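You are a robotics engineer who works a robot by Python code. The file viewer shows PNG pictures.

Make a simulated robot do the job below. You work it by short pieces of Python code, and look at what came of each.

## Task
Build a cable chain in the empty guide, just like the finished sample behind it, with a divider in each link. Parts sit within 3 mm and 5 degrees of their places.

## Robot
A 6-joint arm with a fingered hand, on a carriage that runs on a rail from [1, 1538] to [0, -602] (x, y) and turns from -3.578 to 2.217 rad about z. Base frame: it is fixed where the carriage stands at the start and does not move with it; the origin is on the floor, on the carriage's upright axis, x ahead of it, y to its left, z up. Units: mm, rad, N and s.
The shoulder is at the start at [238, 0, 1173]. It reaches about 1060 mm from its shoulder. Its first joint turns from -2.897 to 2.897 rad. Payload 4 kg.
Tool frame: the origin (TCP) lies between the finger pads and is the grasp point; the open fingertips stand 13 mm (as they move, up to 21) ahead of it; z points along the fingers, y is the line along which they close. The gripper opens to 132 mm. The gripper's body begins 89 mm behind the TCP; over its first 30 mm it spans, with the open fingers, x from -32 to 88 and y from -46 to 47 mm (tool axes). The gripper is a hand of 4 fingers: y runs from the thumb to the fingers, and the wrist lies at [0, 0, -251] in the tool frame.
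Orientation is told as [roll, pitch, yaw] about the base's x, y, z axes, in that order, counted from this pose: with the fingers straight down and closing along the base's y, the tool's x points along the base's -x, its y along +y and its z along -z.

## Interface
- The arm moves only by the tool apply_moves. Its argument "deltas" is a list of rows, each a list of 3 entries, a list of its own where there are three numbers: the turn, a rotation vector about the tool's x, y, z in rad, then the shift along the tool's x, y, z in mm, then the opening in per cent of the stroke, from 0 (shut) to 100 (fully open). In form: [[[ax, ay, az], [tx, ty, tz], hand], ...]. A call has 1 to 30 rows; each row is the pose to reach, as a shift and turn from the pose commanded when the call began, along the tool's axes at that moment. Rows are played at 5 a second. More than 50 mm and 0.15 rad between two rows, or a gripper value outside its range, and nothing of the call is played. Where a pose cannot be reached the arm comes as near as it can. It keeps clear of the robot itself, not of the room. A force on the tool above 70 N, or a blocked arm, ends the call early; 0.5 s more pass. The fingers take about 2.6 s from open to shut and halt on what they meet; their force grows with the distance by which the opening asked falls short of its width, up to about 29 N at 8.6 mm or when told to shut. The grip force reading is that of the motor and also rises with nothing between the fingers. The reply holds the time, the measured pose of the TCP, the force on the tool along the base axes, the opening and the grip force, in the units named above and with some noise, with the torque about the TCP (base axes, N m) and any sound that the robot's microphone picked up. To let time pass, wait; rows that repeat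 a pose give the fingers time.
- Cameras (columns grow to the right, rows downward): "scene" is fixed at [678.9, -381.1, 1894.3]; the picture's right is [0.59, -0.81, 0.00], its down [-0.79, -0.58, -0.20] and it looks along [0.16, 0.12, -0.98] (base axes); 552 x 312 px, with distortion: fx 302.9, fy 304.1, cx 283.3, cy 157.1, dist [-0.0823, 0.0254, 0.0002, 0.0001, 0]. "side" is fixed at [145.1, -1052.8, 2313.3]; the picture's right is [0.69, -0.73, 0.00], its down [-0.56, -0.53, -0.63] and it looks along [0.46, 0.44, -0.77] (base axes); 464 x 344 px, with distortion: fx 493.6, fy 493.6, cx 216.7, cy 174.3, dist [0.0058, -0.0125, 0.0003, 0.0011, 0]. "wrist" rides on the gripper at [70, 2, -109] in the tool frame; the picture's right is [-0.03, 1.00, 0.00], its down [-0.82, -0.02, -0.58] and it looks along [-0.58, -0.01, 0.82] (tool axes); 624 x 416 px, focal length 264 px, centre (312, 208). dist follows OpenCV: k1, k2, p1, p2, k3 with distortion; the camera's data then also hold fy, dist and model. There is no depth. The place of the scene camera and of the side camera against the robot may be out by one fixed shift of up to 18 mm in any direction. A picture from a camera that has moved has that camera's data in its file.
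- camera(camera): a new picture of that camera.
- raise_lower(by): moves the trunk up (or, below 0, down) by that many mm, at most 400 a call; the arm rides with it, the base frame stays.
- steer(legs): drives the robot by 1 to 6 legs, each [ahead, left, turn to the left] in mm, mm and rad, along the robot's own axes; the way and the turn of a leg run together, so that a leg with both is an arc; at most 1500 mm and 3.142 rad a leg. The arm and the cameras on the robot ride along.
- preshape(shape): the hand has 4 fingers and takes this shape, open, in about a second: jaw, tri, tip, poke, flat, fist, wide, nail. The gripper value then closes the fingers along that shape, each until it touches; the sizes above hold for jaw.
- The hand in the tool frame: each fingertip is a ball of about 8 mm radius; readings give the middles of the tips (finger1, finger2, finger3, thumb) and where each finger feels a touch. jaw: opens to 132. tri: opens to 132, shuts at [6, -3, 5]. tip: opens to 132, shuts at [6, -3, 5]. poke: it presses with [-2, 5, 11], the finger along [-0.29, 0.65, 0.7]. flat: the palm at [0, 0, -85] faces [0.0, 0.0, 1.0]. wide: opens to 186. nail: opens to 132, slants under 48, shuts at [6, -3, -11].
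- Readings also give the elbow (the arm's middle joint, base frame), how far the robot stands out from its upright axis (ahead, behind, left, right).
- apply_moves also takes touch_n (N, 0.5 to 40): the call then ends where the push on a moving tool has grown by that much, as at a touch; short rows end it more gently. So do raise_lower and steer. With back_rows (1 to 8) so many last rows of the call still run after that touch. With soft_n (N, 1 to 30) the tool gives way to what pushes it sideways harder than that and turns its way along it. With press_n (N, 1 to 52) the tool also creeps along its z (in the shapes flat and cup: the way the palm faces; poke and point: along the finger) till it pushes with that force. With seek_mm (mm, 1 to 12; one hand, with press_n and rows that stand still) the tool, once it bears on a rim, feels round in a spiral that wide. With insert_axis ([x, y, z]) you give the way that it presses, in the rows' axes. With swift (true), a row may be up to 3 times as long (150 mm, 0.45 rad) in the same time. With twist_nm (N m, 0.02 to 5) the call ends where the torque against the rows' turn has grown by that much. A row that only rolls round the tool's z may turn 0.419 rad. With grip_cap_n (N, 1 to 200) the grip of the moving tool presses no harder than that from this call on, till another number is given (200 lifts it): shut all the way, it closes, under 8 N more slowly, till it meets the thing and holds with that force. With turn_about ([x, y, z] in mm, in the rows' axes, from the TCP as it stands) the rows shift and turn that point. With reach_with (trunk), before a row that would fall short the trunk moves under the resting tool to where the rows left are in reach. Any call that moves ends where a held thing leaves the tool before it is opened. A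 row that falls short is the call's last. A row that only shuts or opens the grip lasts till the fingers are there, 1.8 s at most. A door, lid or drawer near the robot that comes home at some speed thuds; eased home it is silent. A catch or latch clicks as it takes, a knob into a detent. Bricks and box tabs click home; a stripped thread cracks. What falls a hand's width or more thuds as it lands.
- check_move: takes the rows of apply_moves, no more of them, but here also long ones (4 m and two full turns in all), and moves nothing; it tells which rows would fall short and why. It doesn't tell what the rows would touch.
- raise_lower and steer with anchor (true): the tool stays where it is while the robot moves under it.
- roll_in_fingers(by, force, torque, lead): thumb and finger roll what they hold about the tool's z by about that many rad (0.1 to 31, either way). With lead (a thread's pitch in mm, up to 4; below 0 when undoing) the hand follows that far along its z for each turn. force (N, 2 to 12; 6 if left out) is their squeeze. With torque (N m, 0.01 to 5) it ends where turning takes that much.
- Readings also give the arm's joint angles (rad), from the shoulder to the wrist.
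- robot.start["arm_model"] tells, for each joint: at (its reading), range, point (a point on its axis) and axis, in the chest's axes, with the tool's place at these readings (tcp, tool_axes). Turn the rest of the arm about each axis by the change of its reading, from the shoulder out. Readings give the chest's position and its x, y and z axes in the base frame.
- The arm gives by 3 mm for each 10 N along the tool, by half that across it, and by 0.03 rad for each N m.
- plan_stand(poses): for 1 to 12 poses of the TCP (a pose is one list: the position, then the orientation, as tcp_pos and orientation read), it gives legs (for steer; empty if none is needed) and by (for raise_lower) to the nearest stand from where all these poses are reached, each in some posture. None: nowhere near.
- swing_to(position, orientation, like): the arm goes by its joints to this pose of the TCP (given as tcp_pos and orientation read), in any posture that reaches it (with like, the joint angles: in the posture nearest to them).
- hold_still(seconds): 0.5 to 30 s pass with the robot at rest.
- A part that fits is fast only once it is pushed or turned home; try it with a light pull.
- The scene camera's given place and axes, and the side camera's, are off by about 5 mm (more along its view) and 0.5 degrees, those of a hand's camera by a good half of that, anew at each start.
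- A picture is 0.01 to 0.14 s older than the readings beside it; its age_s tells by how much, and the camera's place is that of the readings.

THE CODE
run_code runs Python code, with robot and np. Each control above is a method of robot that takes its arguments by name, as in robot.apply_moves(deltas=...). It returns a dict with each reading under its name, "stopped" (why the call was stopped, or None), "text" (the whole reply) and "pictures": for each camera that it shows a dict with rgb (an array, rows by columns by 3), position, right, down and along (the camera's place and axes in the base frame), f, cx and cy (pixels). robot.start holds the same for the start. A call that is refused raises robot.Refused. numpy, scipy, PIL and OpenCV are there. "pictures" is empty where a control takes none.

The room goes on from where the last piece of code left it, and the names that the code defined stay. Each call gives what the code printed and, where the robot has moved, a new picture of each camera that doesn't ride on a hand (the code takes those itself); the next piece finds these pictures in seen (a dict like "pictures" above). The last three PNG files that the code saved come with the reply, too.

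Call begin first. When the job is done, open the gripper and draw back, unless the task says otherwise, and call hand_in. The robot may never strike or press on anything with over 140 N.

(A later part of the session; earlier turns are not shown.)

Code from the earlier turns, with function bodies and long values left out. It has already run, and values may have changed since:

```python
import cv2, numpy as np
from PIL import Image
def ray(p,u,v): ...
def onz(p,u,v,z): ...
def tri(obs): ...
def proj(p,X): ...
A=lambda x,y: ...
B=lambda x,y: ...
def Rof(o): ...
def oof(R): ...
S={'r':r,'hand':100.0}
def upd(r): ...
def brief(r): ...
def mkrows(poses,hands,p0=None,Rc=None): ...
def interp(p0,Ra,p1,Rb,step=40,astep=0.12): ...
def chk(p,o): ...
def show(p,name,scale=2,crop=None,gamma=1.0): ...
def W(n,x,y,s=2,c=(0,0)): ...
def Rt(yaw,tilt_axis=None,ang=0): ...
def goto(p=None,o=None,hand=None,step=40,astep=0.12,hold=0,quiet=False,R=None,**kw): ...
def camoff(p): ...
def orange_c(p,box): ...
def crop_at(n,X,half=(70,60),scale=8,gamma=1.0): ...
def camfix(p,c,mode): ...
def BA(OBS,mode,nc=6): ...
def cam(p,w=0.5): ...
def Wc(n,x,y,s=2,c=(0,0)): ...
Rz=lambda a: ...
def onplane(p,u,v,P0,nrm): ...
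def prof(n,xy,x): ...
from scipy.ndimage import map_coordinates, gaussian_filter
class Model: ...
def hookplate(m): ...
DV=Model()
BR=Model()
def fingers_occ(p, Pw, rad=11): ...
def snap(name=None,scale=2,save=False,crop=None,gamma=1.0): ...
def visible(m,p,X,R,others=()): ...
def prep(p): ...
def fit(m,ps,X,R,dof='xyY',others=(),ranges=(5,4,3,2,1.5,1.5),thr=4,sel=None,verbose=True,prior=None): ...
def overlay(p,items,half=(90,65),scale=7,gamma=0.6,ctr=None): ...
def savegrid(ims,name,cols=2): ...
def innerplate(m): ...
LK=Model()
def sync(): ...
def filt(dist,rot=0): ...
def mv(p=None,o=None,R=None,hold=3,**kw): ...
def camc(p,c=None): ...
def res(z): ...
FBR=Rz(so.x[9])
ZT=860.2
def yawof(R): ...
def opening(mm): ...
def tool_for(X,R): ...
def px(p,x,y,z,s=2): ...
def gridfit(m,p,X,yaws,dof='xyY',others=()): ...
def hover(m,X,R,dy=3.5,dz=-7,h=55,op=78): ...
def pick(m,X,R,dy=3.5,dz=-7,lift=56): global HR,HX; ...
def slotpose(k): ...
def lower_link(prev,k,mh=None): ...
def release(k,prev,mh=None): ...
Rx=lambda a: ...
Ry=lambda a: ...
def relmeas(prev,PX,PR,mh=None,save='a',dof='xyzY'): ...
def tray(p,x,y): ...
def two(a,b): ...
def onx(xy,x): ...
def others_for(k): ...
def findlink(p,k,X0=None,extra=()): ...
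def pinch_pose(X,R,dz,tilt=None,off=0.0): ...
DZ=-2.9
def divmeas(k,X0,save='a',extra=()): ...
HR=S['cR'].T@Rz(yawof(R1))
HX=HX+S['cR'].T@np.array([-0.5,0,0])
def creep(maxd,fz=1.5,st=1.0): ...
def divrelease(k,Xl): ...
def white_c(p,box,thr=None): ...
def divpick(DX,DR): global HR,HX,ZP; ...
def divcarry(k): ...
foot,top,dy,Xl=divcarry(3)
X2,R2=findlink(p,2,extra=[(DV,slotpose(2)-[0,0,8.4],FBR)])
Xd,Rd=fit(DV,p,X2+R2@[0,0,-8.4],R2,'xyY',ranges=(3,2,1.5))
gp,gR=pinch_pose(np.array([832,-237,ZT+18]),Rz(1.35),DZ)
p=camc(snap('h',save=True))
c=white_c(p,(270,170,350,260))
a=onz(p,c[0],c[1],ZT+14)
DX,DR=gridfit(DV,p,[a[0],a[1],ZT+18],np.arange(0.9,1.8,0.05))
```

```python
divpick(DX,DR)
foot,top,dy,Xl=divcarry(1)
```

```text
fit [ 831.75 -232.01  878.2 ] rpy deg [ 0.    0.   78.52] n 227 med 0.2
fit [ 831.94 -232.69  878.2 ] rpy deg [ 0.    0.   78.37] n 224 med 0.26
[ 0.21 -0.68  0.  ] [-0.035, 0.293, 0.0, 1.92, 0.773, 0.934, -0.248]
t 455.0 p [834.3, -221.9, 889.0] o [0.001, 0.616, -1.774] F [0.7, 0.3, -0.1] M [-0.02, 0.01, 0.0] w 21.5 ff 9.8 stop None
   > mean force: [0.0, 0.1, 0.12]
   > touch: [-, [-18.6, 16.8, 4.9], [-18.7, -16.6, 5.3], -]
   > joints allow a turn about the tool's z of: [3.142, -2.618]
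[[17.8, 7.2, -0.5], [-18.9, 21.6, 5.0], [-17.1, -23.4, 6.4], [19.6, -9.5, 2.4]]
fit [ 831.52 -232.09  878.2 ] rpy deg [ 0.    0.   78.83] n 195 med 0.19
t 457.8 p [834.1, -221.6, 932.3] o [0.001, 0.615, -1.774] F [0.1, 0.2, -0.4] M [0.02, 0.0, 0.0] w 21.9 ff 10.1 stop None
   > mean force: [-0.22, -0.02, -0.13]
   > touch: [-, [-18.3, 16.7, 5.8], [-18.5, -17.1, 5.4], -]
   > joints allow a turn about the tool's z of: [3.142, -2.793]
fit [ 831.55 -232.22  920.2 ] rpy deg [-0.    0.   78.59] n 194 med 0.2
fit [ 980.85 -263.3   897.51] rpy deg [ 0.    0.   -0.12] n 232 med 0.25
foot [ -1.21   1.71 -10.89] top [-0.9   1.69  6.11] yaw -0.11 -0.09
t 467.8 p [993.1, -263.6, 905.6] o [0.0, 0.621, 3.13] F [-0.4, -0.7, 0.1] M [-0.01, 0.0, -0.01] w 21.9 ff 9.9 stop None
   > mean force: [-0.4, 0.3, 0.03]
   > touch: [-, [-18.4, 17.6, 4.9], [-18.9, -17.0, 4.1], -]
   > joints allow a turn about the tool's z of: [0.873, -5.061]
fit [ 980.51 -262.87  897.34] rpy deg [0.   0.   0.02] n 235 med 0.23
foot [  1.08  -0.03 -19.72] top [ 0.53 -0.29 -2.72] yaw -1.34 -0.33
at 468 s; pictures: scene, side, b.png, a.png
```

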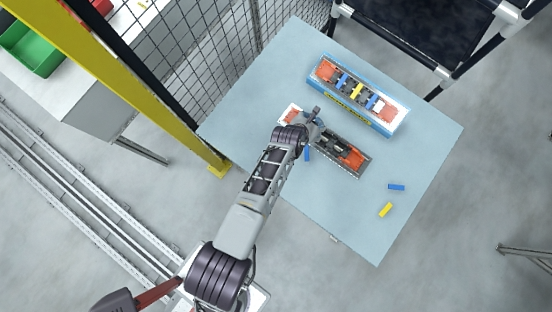

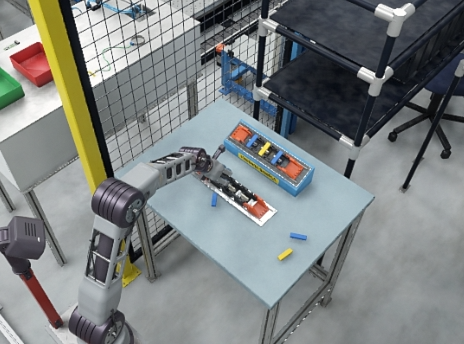

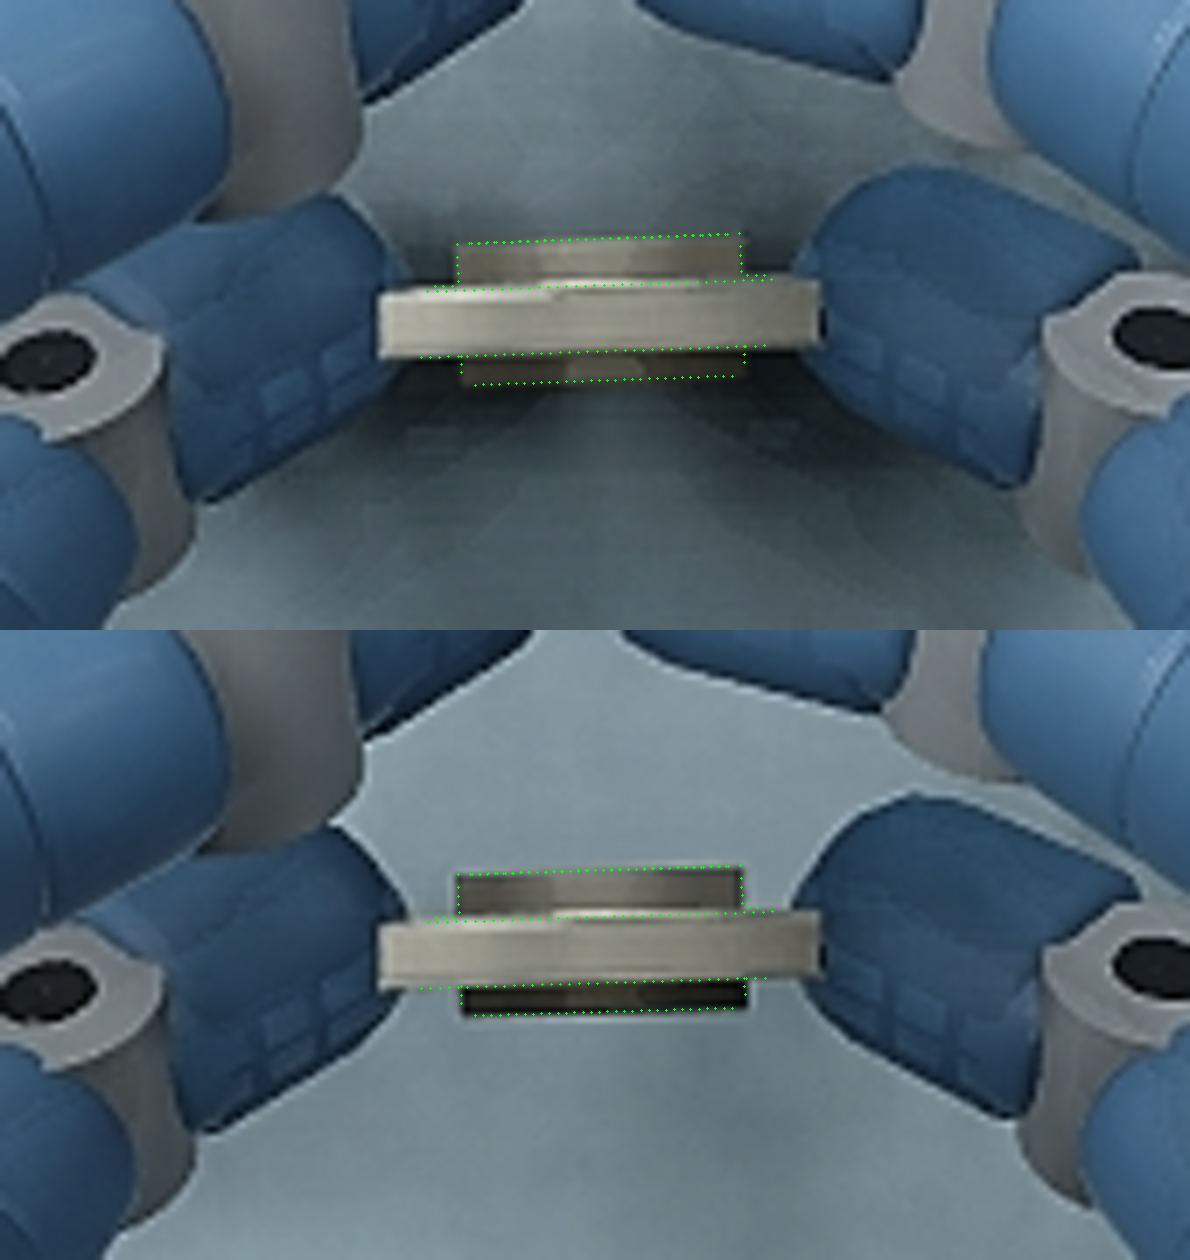

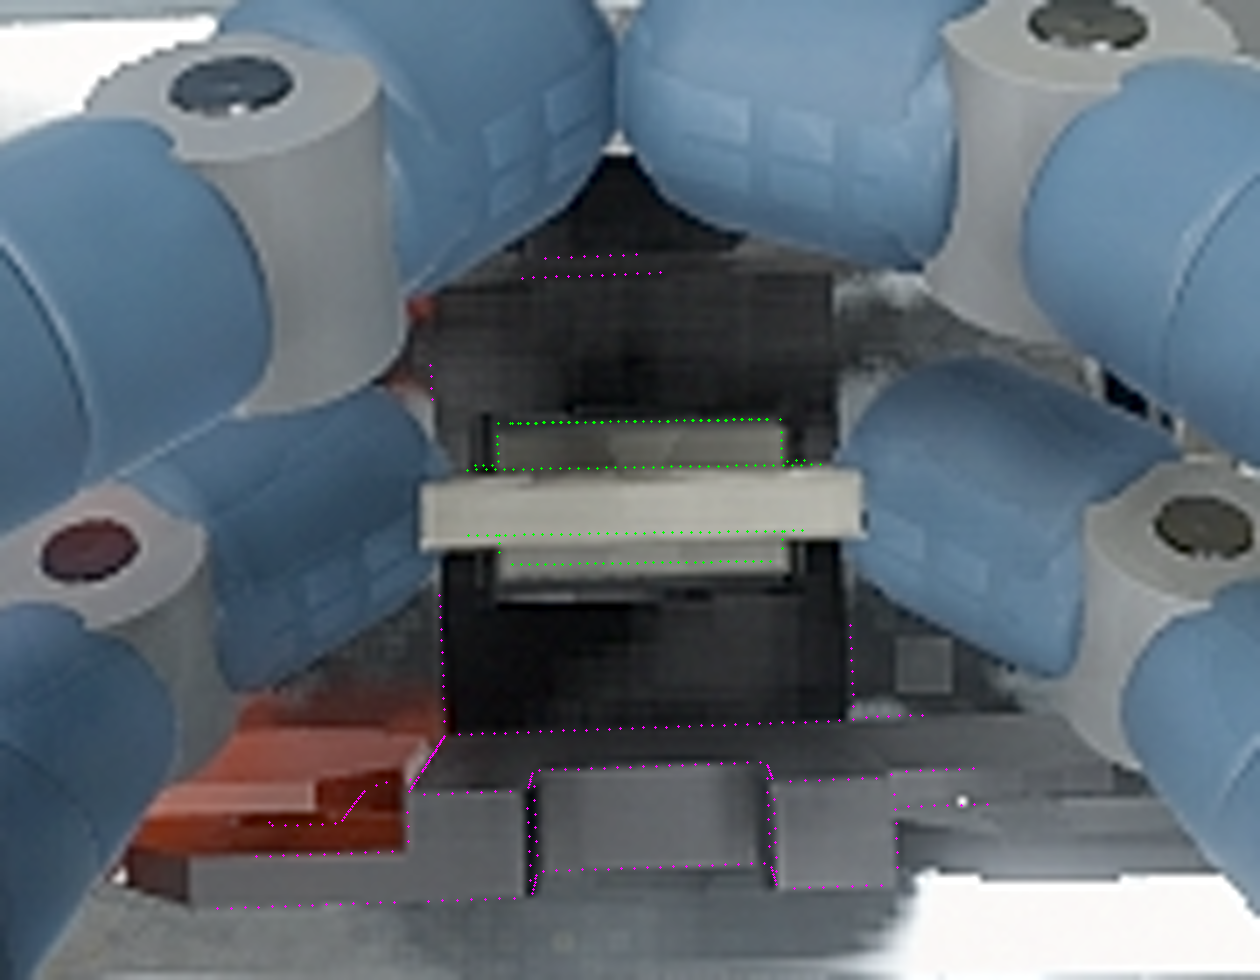

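```python
def divrelease(k,Xl):
    goto(S['cp']+[0,0,1.6],hold=1,quiet=True)
    for op in [26,32,37.5]:
        r=goto(hand=opening(op),hold=2,quiet=True); print(op,r['grip_width'],r['finger_force'],r['mean force'],r.get('touch'))
    goto(S['cp']+[0,0,14],step=2,quiet=True); mv(S['cp']+[0,0,22],step=8,hand=opening(44))
    p=camc(snap('h')); Xl,Rl=findlink(p,k,Xl,extra=[(DV,Xl-[0,0,8.4],FBR)])
    Xd,Rd=fit(DV,p,Xl+Rl@[0,0,-8.4],Rl,'xyY',ranges=(3,2,1.5),sel=lambda P:P[:,2]>-1); Xf,Rf=fit(DV,p,Xl+Rl@[0,0,-8.4],Rl,'xyY',ranges=(3,2,1.5),sel=lambda P:P[:,2]<-15)
    print('top',Rl.T@(Xd-Xl),'foot',Rl.T@(Xf-Xl))
    Image.fromarray(overlay(p,[(DV,Xd,Rd),(LK,Xl,Rl)],(90,70),7,0.75)).save('b.png')
d=creep(9); print('above pick',S['cp'][2]-ZP)
if S['cp'][2]-ZP<9.6: divrelease(1,Xl)
else: divmeas(1,Xl)
```

```text
1.0 z 905.3 905.6 [0.17, -0.01, -0.12] [None, [-17.0, 16.7, 5.0], [-18.1, -16.3, 4.9], None]
2.0 z 904.3 904.3 [-0.04, 0.59, 0.01] [None, [-18.5, 16.3, 5.3], [-18.2, -16.8, 4.7], None]
3.0 z 903.3 903.3 [0.06, -0.06, 0.16] [None, [-17.9, 16.9, 5.2], [-18.3, -16.2, 5.0], None]
4.0 z 902.3 900.8 [-0.32, 0.09, 0.07] [None, [-18.2, 16.4, 4.7], [-17.5, -17.1, 5.0], None]
5.0 z 901.3 899.9 [0.04, 0.09, -0.01] [None, [-18.3, 17.0, 4.5], [-17.9, -17.2, 4.9], None]
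6.0 z 900.3 900.0 [-0.03, 0.23, 0.47] [None, [-17.6, 17.0, 5.8], [-17.7, -16.9, 5.0], None]
7.0 z 899.3 898.2 [0.16, 0.02, 0.52] [None, [-18.3, 16.7, 4.5], [-17.9, -17.4, 4.9], None]
8.0 z 898.3 897.9 [0.22, -0.15, 1.66] [None, [-17.9, 16.4, 4.9], [-18.4, -17.2, 5.3], None]
above pick 8.427177732806058
26 27.5 0.2 [-0.12, 0.04, -0.11] [None, [-18.1, 16.7, 6.1], [-17.3, -17.1, 5.8], None]
32 33.0 0.0 [-0.02, 0.09, 0.0] [None, [-18.2, 16.8, 5.6], [-17.6, -17.3, 4.7], None]
37.5 38.3 0.0 [-0.06, 0.01, 0.32] None
fit [ 980.34 -262.89  897.16] rpy deg [ 0.    0.   -0.43] n 508 med 0.24
fit [ 980.57 -263.13  888.76] rpy deg [ 0.    0.   -0.29] n 105 med 0.25
fit [ 980.45 -263.33  888.76] rpy deg [ 0.    0.   -0.39] n 113 med 0.21
top [ 0.23 -0.23 -8.4 ] foot [ 0.11 -0.43 -8.4 ]
at 482 s; pictures: scene, side, b.png
```

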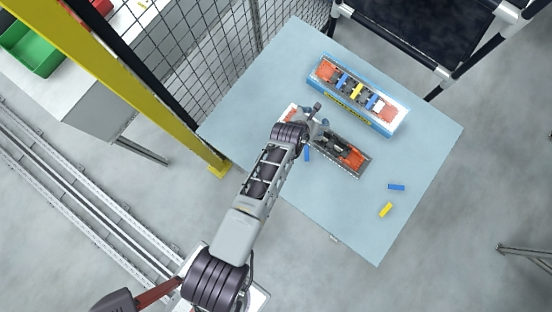

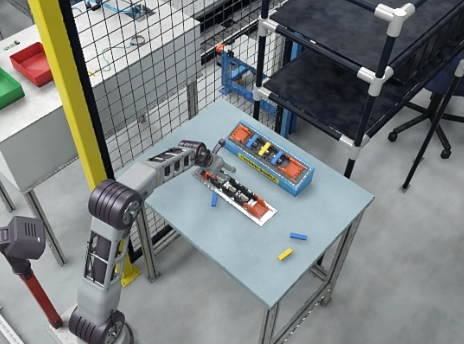

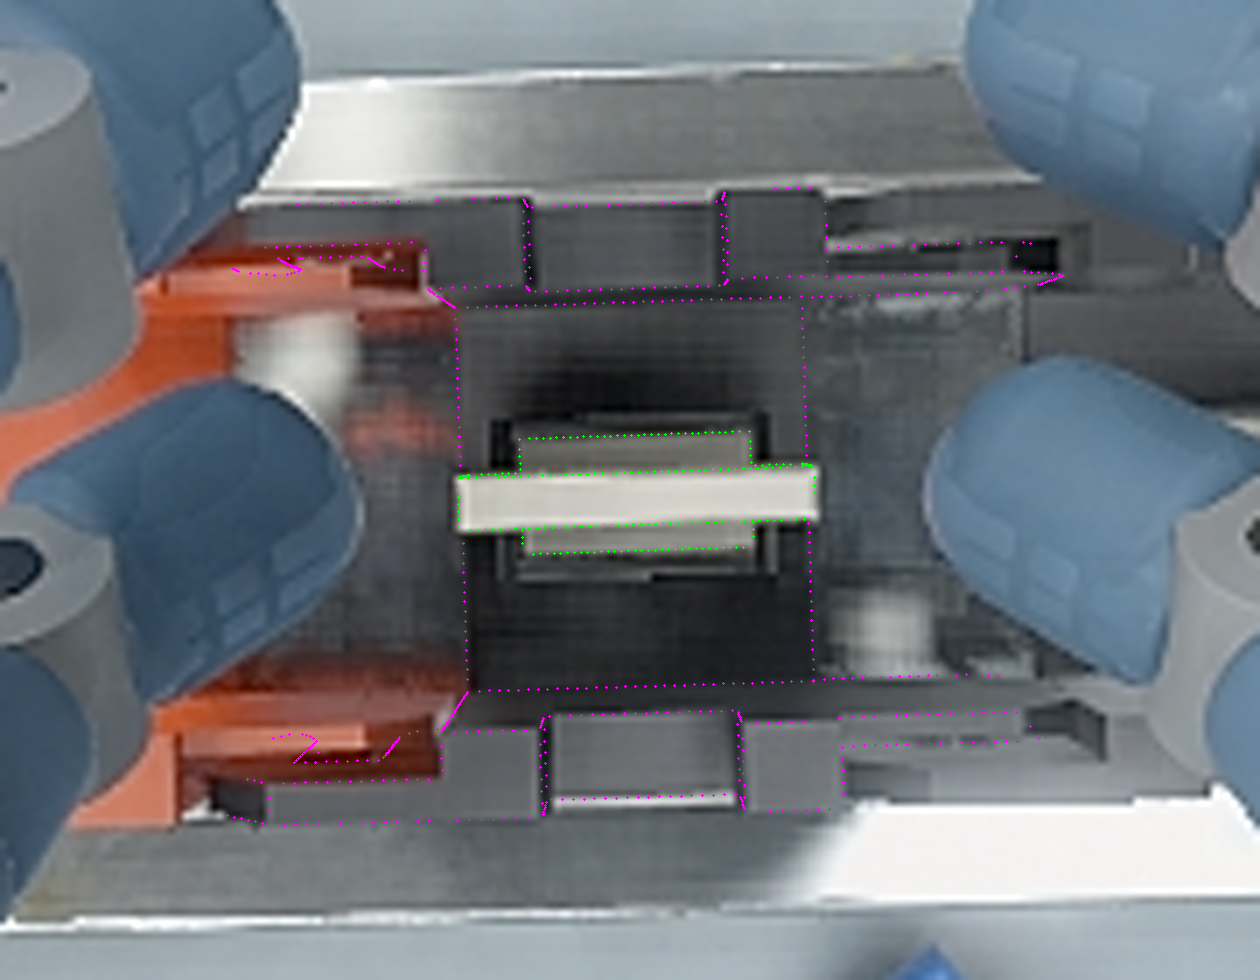

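```python
mv(S['cp']+[0,0,25])
BZ=ZT+11.8
BX=np.array([903.3,-304.4,BZ]); BRr=Rz(0.67)
gp,gR=pinch_pose(BX,BRr,-3.0); chk(gp+[0,0,70],oof(gR))
mv(gp+[0,0,80],R=gR,astep=0.06,step=20,hand=opening(28)); mv(gp+[0,0,45],R=gR,step=15); print(S['r']['joint angles']); p=camc(snap('h'))
BX,BRr=fit(BR,p,BX,BRr,'xyY',ranges=(6,5,4,3,2,1.5,1.5))
Image.fromarray(overlay(p,[(BR,BX,BRr)],(120,90),5,1)).save('a.png')
```

```text
every row is in reach
fingertips at the last pose, as now bent (base frame): [[945.0, -310.0, 960.0], [922.0, -328.0, 939.0], [885.0, -281.0, 939.0], [908.0, -263.0, 961.0]]
[0.021, 0.234, 0.0, 1.89, 0.682, 0.628, 0.398]
fit [ 904.3  -303.29  872.  ] rpy deg [ 0.    0.   38.06] n 133 med 0.18
at 488 s; pictures: scene, side, a.png
```

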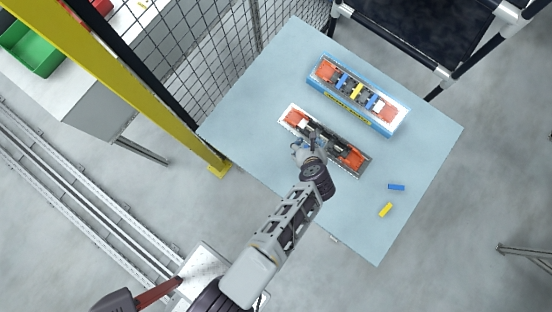

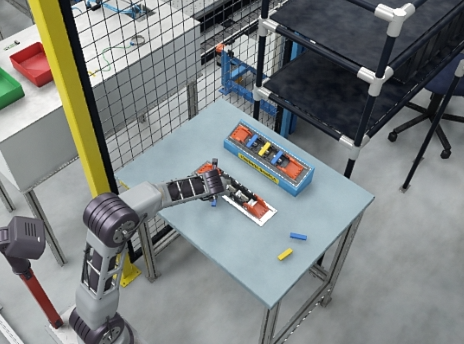

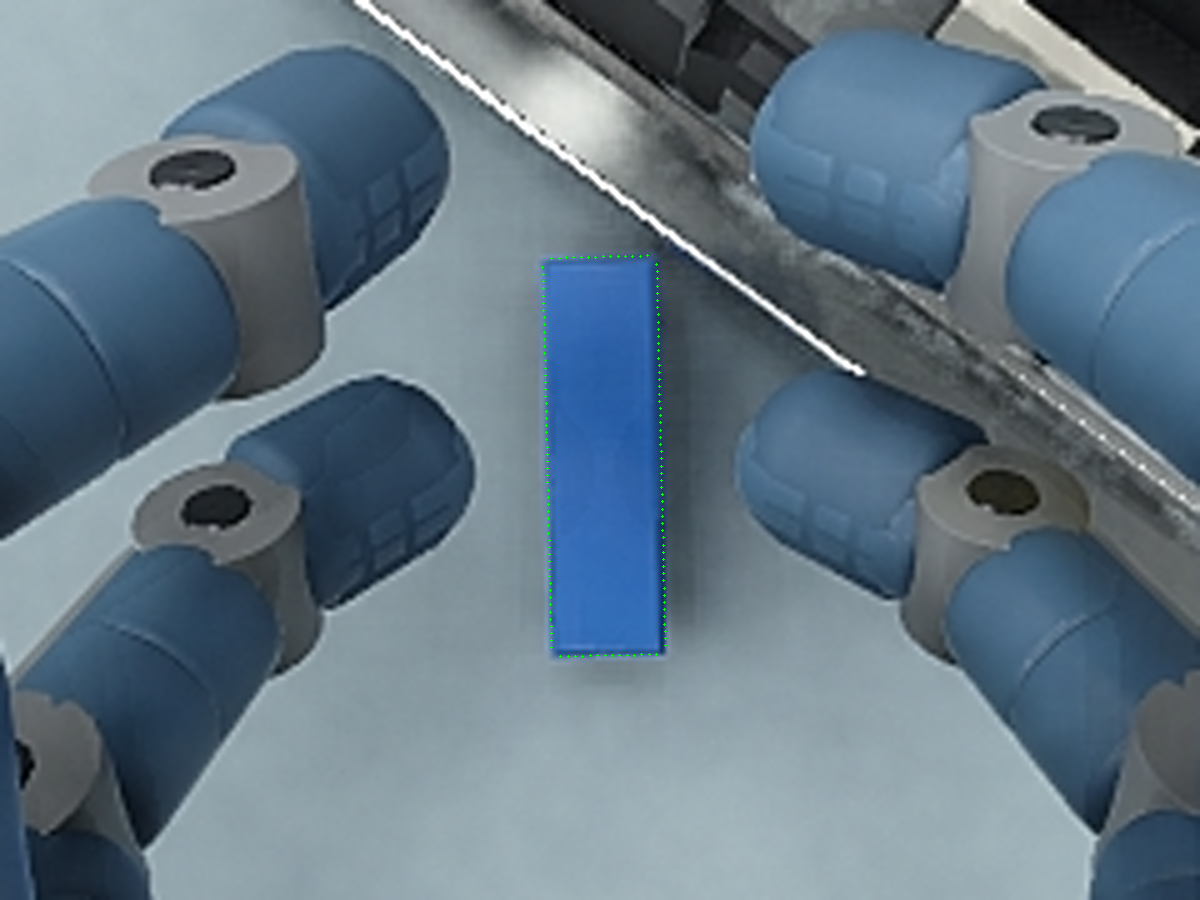

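```python
gp,gR=pinch_pose(BX,BRr,-2.8,off=-2.0)
r=goto(gp+[0,0,20],R=gR,step=8,hand=opening(24),hold=2,quiet=True)
r=goto(gp,step=2,touch_n=3,hold=2)
if not r['stopped']:
    r=goto(hand=opening(19),hold=2,quiet=True); r=goto(hand=0,hold=6,grip_cap_n=10); print(r['fingertips']); z0=S['cp'][2]
    goto(S['cp']+[0,0,10],step=3,quiet=True)
    goto(S['cp']+[-55,-25,0],step=8,hold=2); p=camc(snap('h')); X,R=fit(BR,p,BX+[-55,-25,10],BRr,'xyY'); Image.fromarray(overlay(p,[(BR,X,R)],(120,90),5,1)).save('a.png')
```

```text
t 491.6 p [912.3, -297.6, 885.8] o [-0.001, 0.621, -2.471] F [-0.2, 0.0, 2.1] M [-0.05, 0.01, -0.03] w 24.7 ff 0.1 stop None
   > mean force: [-0.18, -0.24, 2.32]
   > touch: [-, [-22.7, 18.2, 14.6], [-23.0, -19.3, 13.4], -]
   > joints allow a turn about the tool's z of: [2.618, -3.316]
t 495.3 p [912.1, -298.4, 885.9] o [-0.001, 0.621, -2.473] F [0.2, -0.3, 2.3] M [-0.02, 0.0, -0.02] w 4.7 ff 9.4 stop None
   > mean force: [0.1, 0.14, 3.13]
   > touch: [-, [-19.1, 9.2, 6.9], [-18.6, -7.8, 5.6], -]
   > joints allow a turn about the tool's z of: [2.618, -3.316]
[[18.0, 5.1, 3.7], [-17.7, 13.4, 5.2], [-18.0, -12.9, 5.5], [18.9, -6.0, 3.9]]
t 498.6 p [856.6, -321.5, 893.2] o [-0.002, 0.622, -2.475] F [-0.4, 0.0, 0.1] M [0.02, -0.01, 0.03] w 4.7 ff 9.9 stop None
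   > mean force: [-0.1, -0.12, 0.06]
   > touch: [-, [-17.1, 7.5, 5.4], [-17.6, -8.4, 4.6], -]
   > joints allow a turn about the tool's z of: [2.793, -3.142]
fit [ 849.69 -327.8   882.  ] rpy deg [ 0.    0.   37.49] n 62 med 0.07
at 499 s; pictures: scene, side, a.png
```

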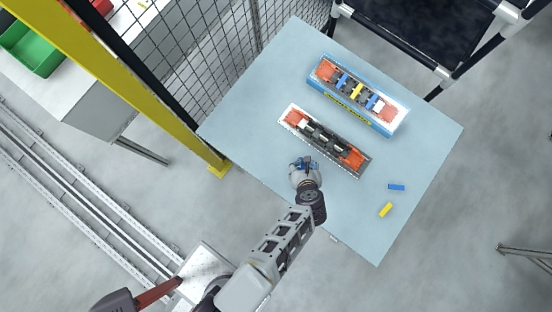

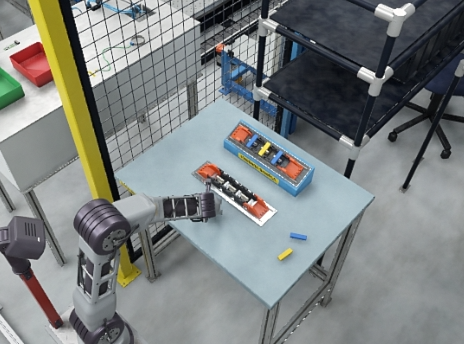

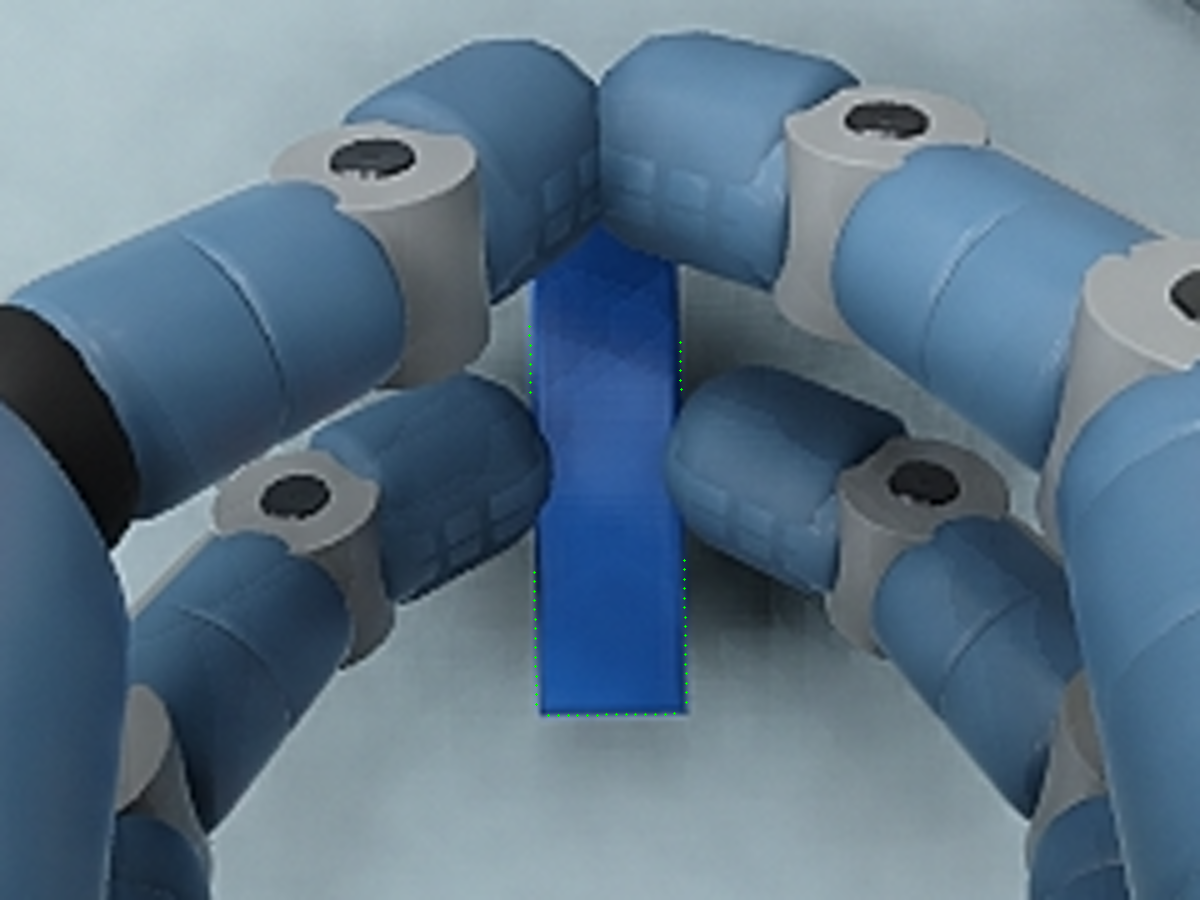

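```python
r=goto([S['cp'][0],S['cp'][1],z0+1.5],step=2,touch_n=3,hold=2)
for op in [10,16,24]: r=goto(hand=opening(op),hold=2,quiet=True)
goto(S['cp']+[0,0,12],step=3,quiet=True); mv(S['cp']+[0,0,40],step=10,hand=opening(68))
BDZ=-2.2
def bar_pose(X,R,dz=None): return pinch_pose(X,R@Rz(np.pi/2),BDZ if dz is None else dz)
BX=np.array([X[0],X[1],BZ]); BRr=R
gp,gR=bar_pose(BX,BRr); chk(gp+[0,0,50],oof(gR))
mv(gp+[0,0,50],R=gR,astep=0.07); mv(gp+[0,0,25],R=gR,step=8); print(S['r']['joint angles']); p=camc(snap('h'))
BX,BRr=fit(BR,p,BX,BRr,'xyY',ranges=(6,5,4,3,2,1.5,1.5)); fit(BR,p,BX,BRr,'xyzY',ranges=(1.5,1.5))
Image.fromarray(overlay(p,[(BR,BX,BRr)],(120,90),5,1)).save('a.png')
```

```text
t 500.2 p [857.4, -322.0, 885.5] o [-0.002, 0.622, -2.475] F [-0.2, 0.0, 0.8] M [0.01, -0.02, -0.01] w 4.7 ff 10.0 stop None
   > mean force: [0.15, -0.23, -0.03]
   > touch: [-, [-18.4, 7.7, 5.1], [-18.1, -8.2, 5.0], -]
   > joints allow a turn about the tool's z of: [2.793, -3.142]
every row is in reach
fingertips at the last pose, as now bent (base frame): [[865.0, -279.0, 941.0], [882.0, -302.0, 919.0], [815.0, -353.0, 919.0], [798.0, -330.0, 942.0]]
[0.091, 0.548, 0.0, 1.452, 0.442, 1.588, -0.834]
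fit [ 847.73 -327.4   872.  ] rpy deg [ 0.    0.   37.96] n 137 med 0.22
fit [ 847.75 -327.42  871.06] rpy deg [ 0.    0.   37.94] n 139 med 0.2
at 514 s; pictures: scene, side, a.png
```

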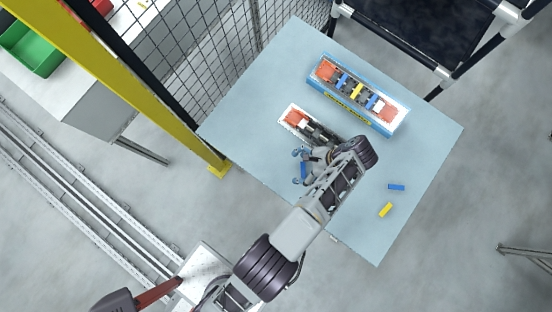

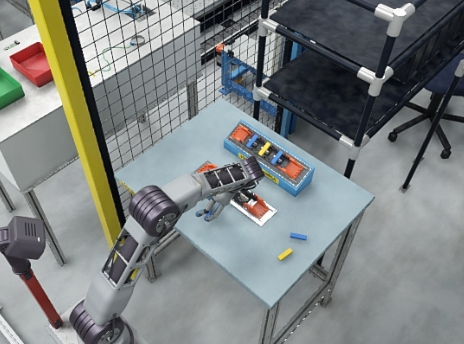

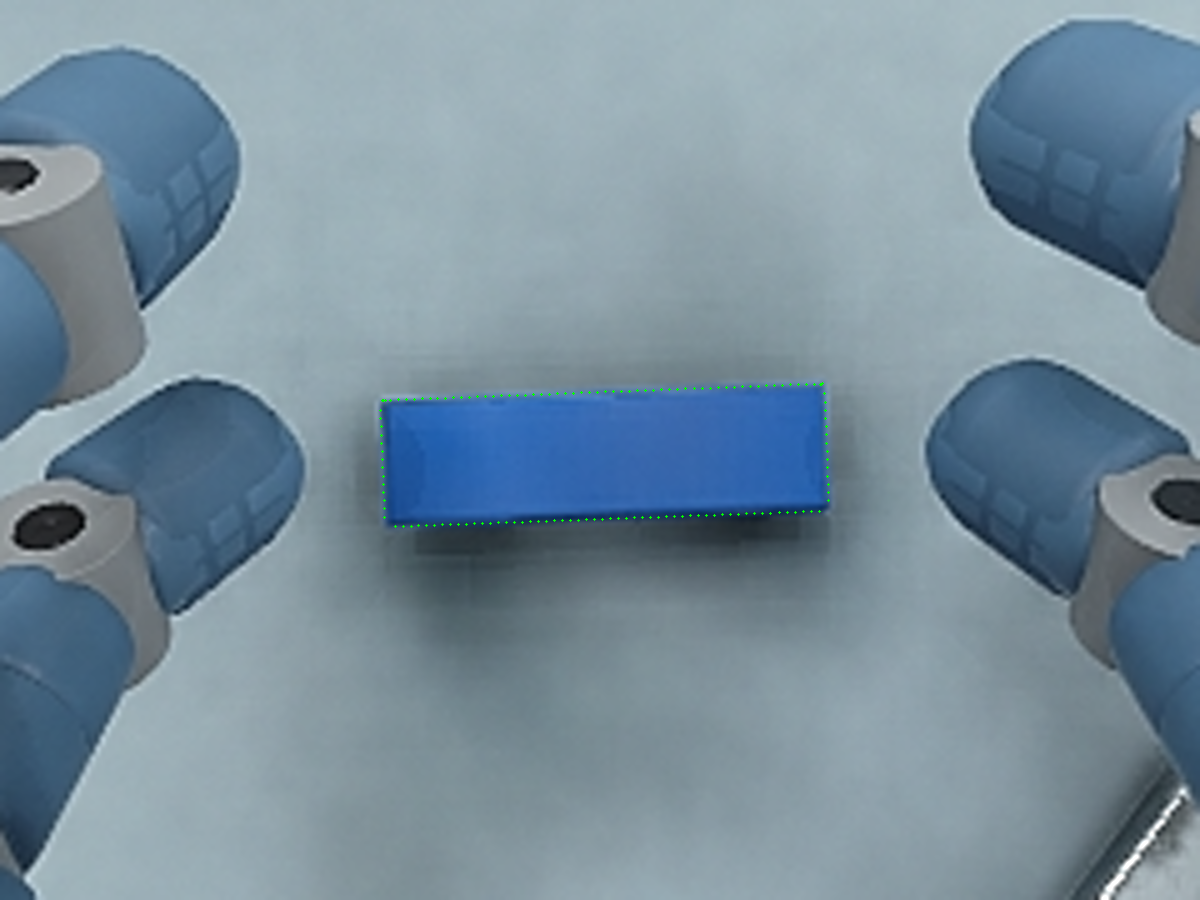

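```python
def barpick(BX,BRr):
    global HX,HR,ZP
    gp,gR=bar_pose(BX,BRr)
    r=goto(gp+[0,0,8],R=gR,step=5,hold=1,quiet=True,hand=opening(65)); r=goto(gp+[0,0,2],step=2,touch_n=3,hold=2,quiet=True)
    if r['stopped']: raise RuntimeError('touch')
    for dz in [1,0,-0.8]:
        r=goto(gp+[0,0,dz],hold=3,quiet=True); print(dz,r['mean force'],r.get('touch'))
        if r.get('touch'): break
    p=camc(snap('h')); X,R=fit(BR,p,BX,BRr,'xyY',ranges=(3,2,1.5,1.5)); print(X-BX)
    if np.linalg.norm(X-BX)>2: raise RuntimeError('moved')
    r=goto(hand=opening(59),hold=2,quiet=True)
    r=goto(hand=opening(40),hold=6,grip_cap_n=14); print(r['fingertips']); ZP=S['cp'][2]
    p=camc(snap('h')); X1,R1=fit(BR,p,X,R,'xyY',ranges=(3,2,1.5,1.5)); i1=overlay(p,[(BR,X1,R1)],(100,50),6,1)
    HX=S['cR'].T@(X1-S['cp']); HR=S['cR'].T@R1
    goto(S['cp']+[0,0,12],step=3,quiet=True); r=goto(S['cp']+[0,0,30],step=8,hold=3)
    p=camc(snap('h')); X1,R1=fit(BR,p,S['cp']+S['cR']@HX,S['cR']@HR,'xyY',ranges=(3,2,1.5,1.5)); i2=overlay(p,[(BR,X1,R1)],(100,50),6,1)
    HX=S['cR'].T@(X1-S['cp']); HR=S['cR'].T@R1; print('in hand',HX)
    savegrid([i1,i2],'b',1)
barpick(BX,BRr)
```

```text
1 [-0.11, -0.14, -0.1] None
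0 [0.09, 0.36, 1.27] [None, [-22.7, 41.4, 13.9], [-22.8, -41.4, 15.0], None]
fit [ 847.91 -326.56  872.  ] rpy deg [ 0.    0.   38.26] n 132 med 0.18
[0.18 0.84 0.  ]
t 521.7 p [842.4, -318.9, 885.7] o [-0.002, 0.619, -0.911] F [-0.3, -0.6, 2.3] M [-0.03, -0.03, 0.0] w 41.7 ff 0.0 stop None
   > mean force: [0.13, -0.13, 2.04]
   > touch: [-, [-19.2, 28.8, 6.9], [-19.2, -29.7, 7.4], -]
   > joints allow a turn about the tool's z of: [3.84, -2.094]
[[18.0, 28.1, 7.1], [-17.6, 32.6, 6.2], [-17.6, -32.4, 6.7], [18.6, -26.7, 5.3]]
fit [ 847.56 -326.11  872.  ] rpy deg [ 0.    0.   38.15] n 104 med 0.21
t 524.6 p [841.8, -318.2, 925.9] o [-0.001, 0.62, -0.915] F [-0.1, 0.4, -0.7] M [0.0, 0.01, -0.01] w 41.9 ff 0.0 stop None
   > mean force: [0.01, 0.15, 0.35]
   > touch: [-, [-17.9, 28.1, 6.0], [-17.8, -28.8, 5.6], -]
   > joints allow a turn about the tool's z of: [3.84, -2.094]
fit [ 847.75 -326.35  914.  ] rpy deg [-0.    0.   38.07] n 107 med 0.26
in hand [-16.06   0.66   3.68]
at 525 s; pictures: scene, side, b.png
```

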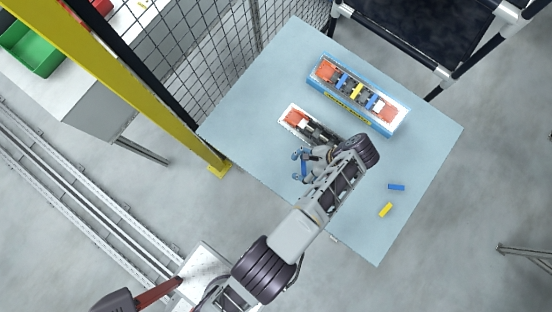

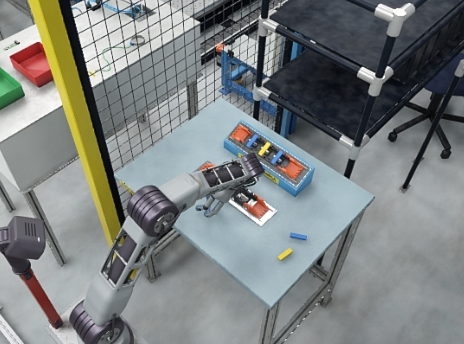

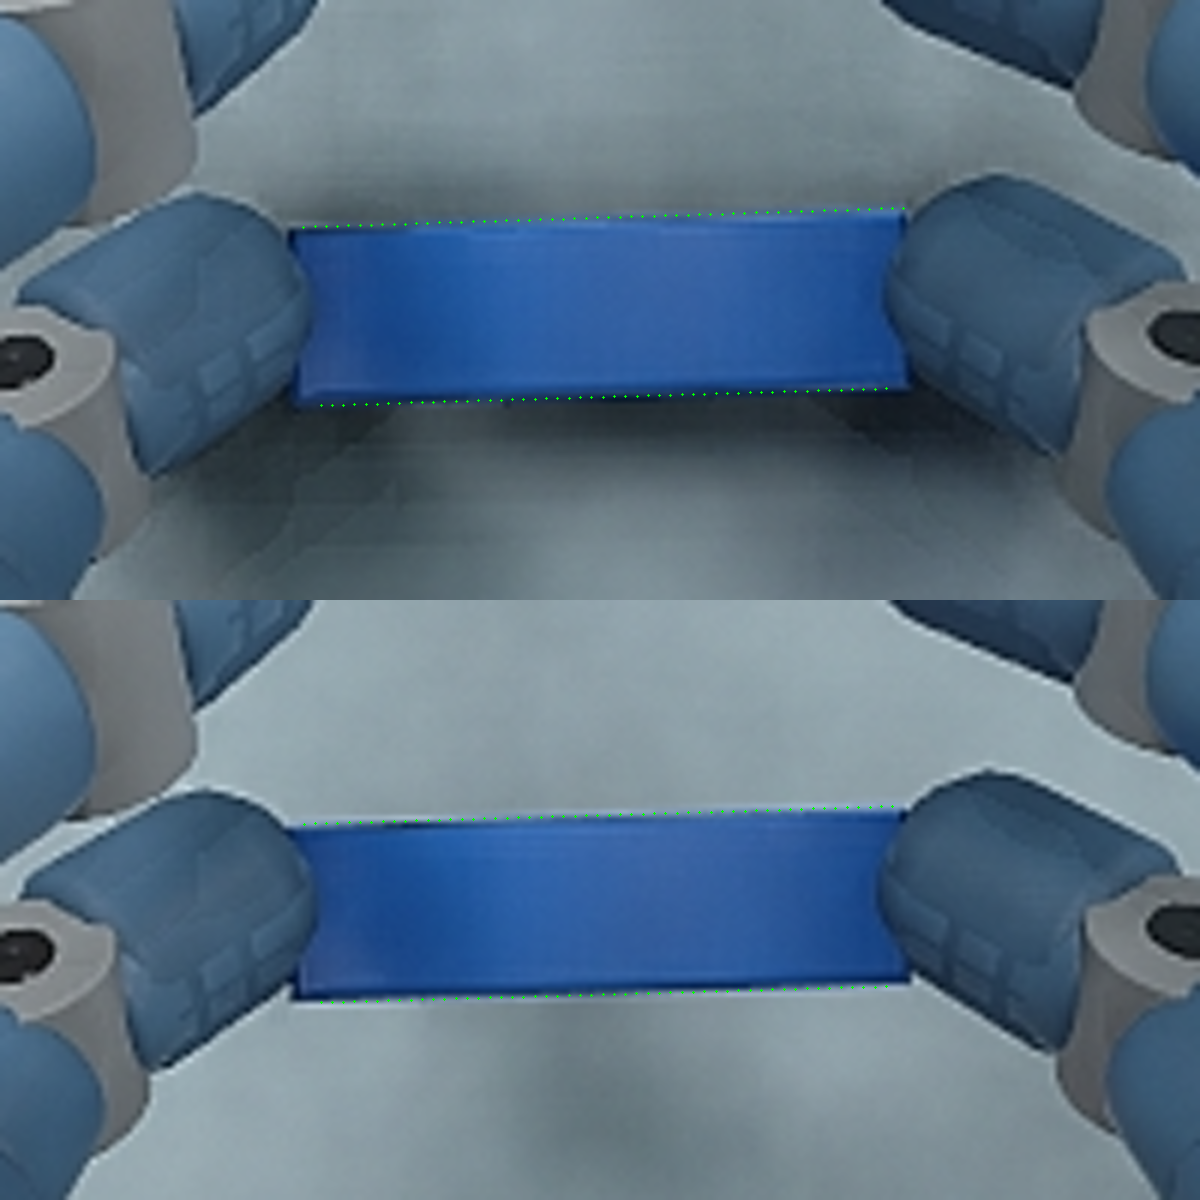

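```python
def bar_ends(p,X,R,col):
    im=p['rgb'].astype(float); out=[]
    for yy in (-7.0,7.0):
        for sg in (-1,1):
            xs=sg*np.arange(22,34,0.1); uv=proj(p,X+np.stack([xs,0*xs+yy,0*xs-0.5],1)@R.T)
            c=np.stack([map_coordinates(im[...,k],[uv[:,1],uv[:,0]],order=1) for k in range(3)],1); c/=c.sum(1)[:,None]
            s=(c[:,2]-c[:,0]) if col=='b' else (c[:,0]-c[:,2]); a=s[:25].mean(); b=s[-25:].mean()
            i=np.argmax(s<(a+b)/2); out.append(xs[i])
    return np.array(out)
def barmeas(k,X0,col,save='a',extra=()):
    p=camc(snap('h')); Xh=S['cp']+S['cR']@HX; Rh=S['cR']@HR
    Xb,Rb=fit(BR,p,Xh,Rh,'yY',ranges=(2,1.5,1.5),verbose=False); e=bar_ends(p,Xb,Rb,col); Xb=Xb+Rb[:,0]*e.mean()
    ex=[(BR,Xb,Rb)]+[(DV,X0+[0,60*j,-8.4],FBR) for j in (-1,0,1) if 1<=k-j<=3]+list(extra)
    Xl,Rl=findlink(p,k,X0,extra=ex); rel=Rl.T@(Xb-Xl); dy=yawof(Rl.T@Rb)
    print('ends',e,'rel',rel,'yaw',round(np.degrees(dy),2),'in hand',S['cR'].T@(Xb-S['cp']))
    if save: Image.fromarray(overlay(p,[(BR,Xb,Rb),(LK,Xl,Rl)],(105,80),6,0.75)).save(save+'.png')
    return rel,dy,Xl
HX[1]=0.1
def barcarry(k,col):
    tp,tR=tool_for(slotpose(k)+[0,0,55],FBR); mv([S['cp'][0],S['cp'][1],tp[2]],step=15); mv(tp,R=tR,step=20,astep=0.07)
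    tp,tR=tool_for(slotpose(k)+[0,0,17],FBR); mv(tp,R=tR,step=6,quiet=False)
    return barmeas(k,slotpose(k),col)
rel,dy,Xl=barcarry(1,'b')
```

```text
t 530.7 p [978.3, -251.7, 925.9] o [0.002, 0.619, -1.577] F [-0.6, -0.7, 0.2] M [0.0, -0.01, 0.03] w 41.9 ff 0.1 stop None
   > mean force: [-0.35, 0.16, -0.14]
   > touch: [-, [-18.4, 27.8, 6.5], [-17.8, -27.5, 6.1], -]
   > joints allow a turn about the tool's z of: [3.142, -2.793]
fit [ 979.59 -262.98  896.22] rpy deg [ 0.    0.   -0.37] n 331 med 0.21
ends [-27.9  27.7 -28.1  27.6] rel [-0.58  0.7  16.84] yaw -0.01 in hand [-16.07  -0.07   3.67]
at 531 s; pictures: scene, side, a.png
```

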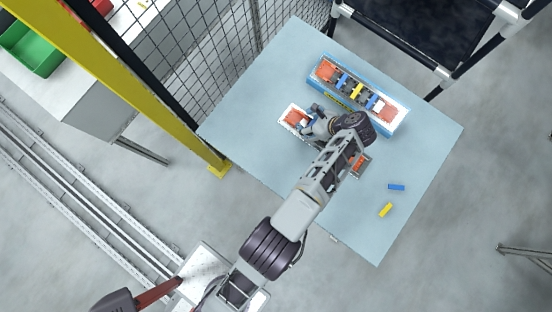

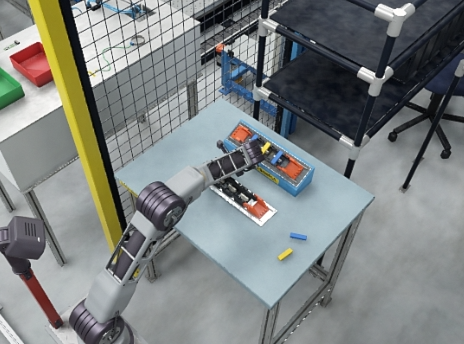

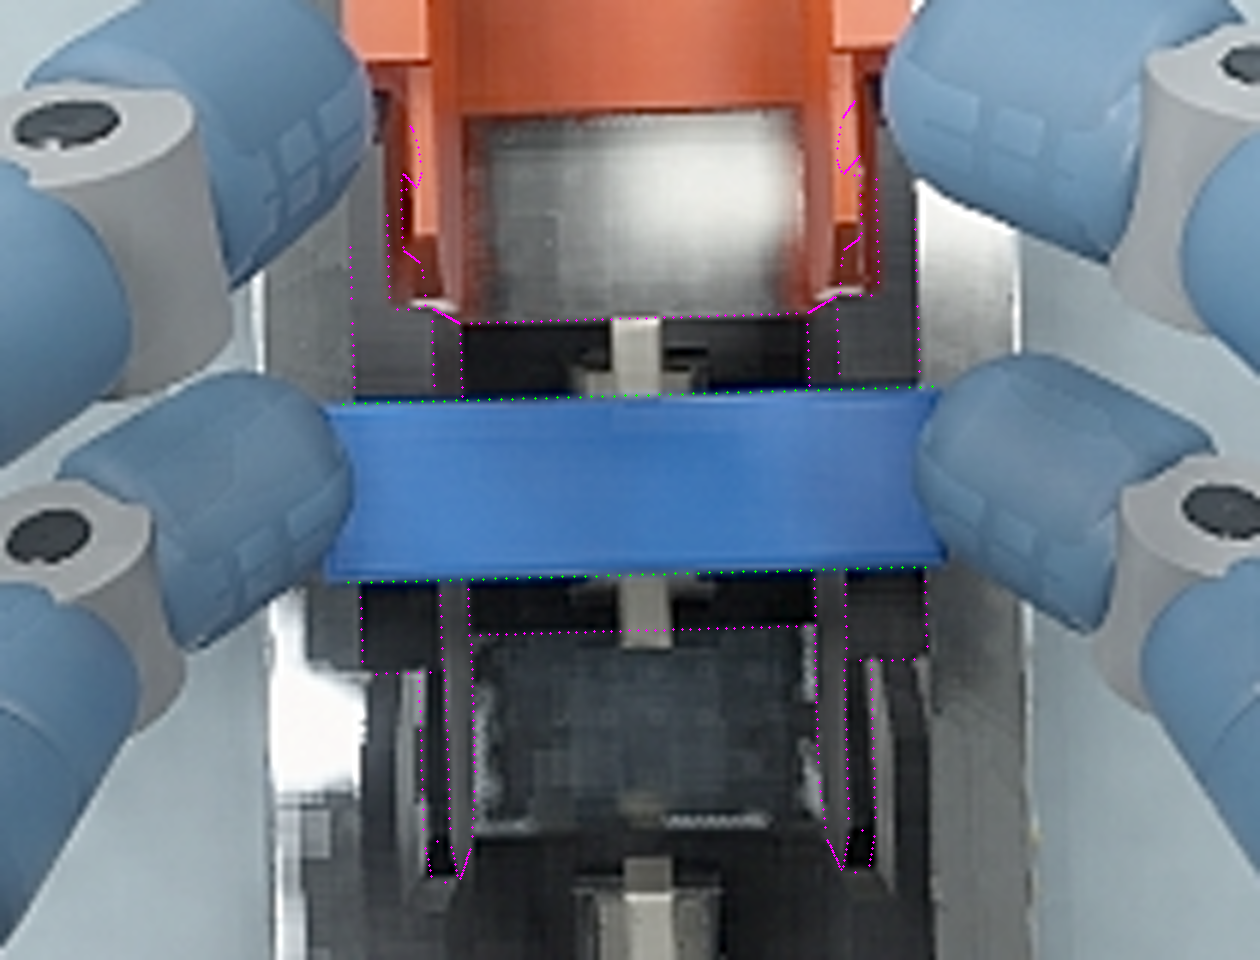

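```python
r=goto(S['cp']-[0.9*rel[0],0.9*rel[1],0],hold=1,quiet=True)
r=goto(S['cp']+[0,0,-(rel[2]-8.5)],step=2,touch_n=2.5,hold=3)
rel,dy,Xl=barmeas(1,Xl,'b',save=None)
if np.abs(rel[:2]).max()<0.7 and not r['stopped']:
    d=creep(11,fz=2.5); print('above pick',S['cp'][2]-ZP); brief(S['r'])
    rel,dy,Xl=barmeas(1,Xl,'b')
```

```text
t 533.0 p [979.5, -251.6, 917.7] o [0.002, 0.619, -1.577] F [1.5, 0.1, 1.0] M [0.0, -0.03, -0.02] w 41.9 ff 0.1 stop None
   > mean force: [0.18, 0.87, 0.72]
   > touch: [-, [-18.2, 27.8, 5.3], [-17.8, -27.5, 5.1], -]
   > joints allow a turn about the tool's z of: [3.142, -2.793]
fit [ 979.49 -262.91  895.9 ] rpy deg [ 0.    0.   -0.35] n 357 med 0.26
ends [-28.   27.7 -28.2  27.7] rel [0.02 0.18 8.81] yaw 0.01 in hand [-15.93  -0.1    3.77]
1.0 z 916.0 916.9 [-0.04, 0.59, -0.23] [None, [-17.8, 28.3, 5.8], [-19.0, -27.3, 5.8], None]
2.0 z 915.0 915.0 [-0.48, 1.85, 0.05] [None, [-17.8, 28.0, 5.9], [-17.7, -27.6, 6.9], None]
3.0 z 914.0 913.9 [-0.17, 1.43, 1.37] [None, [-17.8, 28.0, 5.6], [-17.6, -27.5, 5.6], None]
4.0 z 913.0 913.7 [-0.13, 0.91, 1.01] [None, [-17.5, 27.8, 6.1], [-17.7, -28.1, 5.6], None]
5.0 z 912.0 912.0 [0.33, 1.23, 0.09] [None, [-17.6, 27.8, 5.7], [-18.8, -27.9, 6.0], None]
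6.0 z 911.0 911.5 [-0.99, 2.43, 1.92] [None, [-18.1, 28.7, 5.6], [-17.5, -28.4, 6.1], None]
7.0 z 910.0 911.7 [-0.17, 1.59, 2.5] [None, [-18.5, 27.8, 6.2], [-18.5, -28.3, 6.1], None]
8.0 z 909.0 911.7 [-0.86, 2.97, 5.03] [None, [-17.2, 28.4, 5.9], [-18.2, -27.6, 6.0], None]
above pick 24.713968859361444
t 540.2 p [980.3, -251.2, 911.7] o [0.003, 0.622, -1.576] F [-0.6, 2.9, 4.9] M [0.0, 0.02, 0.0] w 41.9 ff 0.2 stop None
   > mean force: [-0.86, 2.97, 5.03]
   > touch: [-, [-17.2, 28.4, 5.9], [-18.2, -27.6, 6.0], -]
   > joints allow a turn about the tool's z of: [3.142, -2.793]
   > heard: snap
fit [ 979.49 -263.2   893.47] rpy deg [ 0.    0.   -0.48] n 354 med 0.29
ends [-26.2  27.8 -28.7  28. ] rel [0.44 0.64 3.25] yaw -0.0 in hand [-15.8    0.32   3.87]
at 540 s; pictures: scene, side, a.png
```

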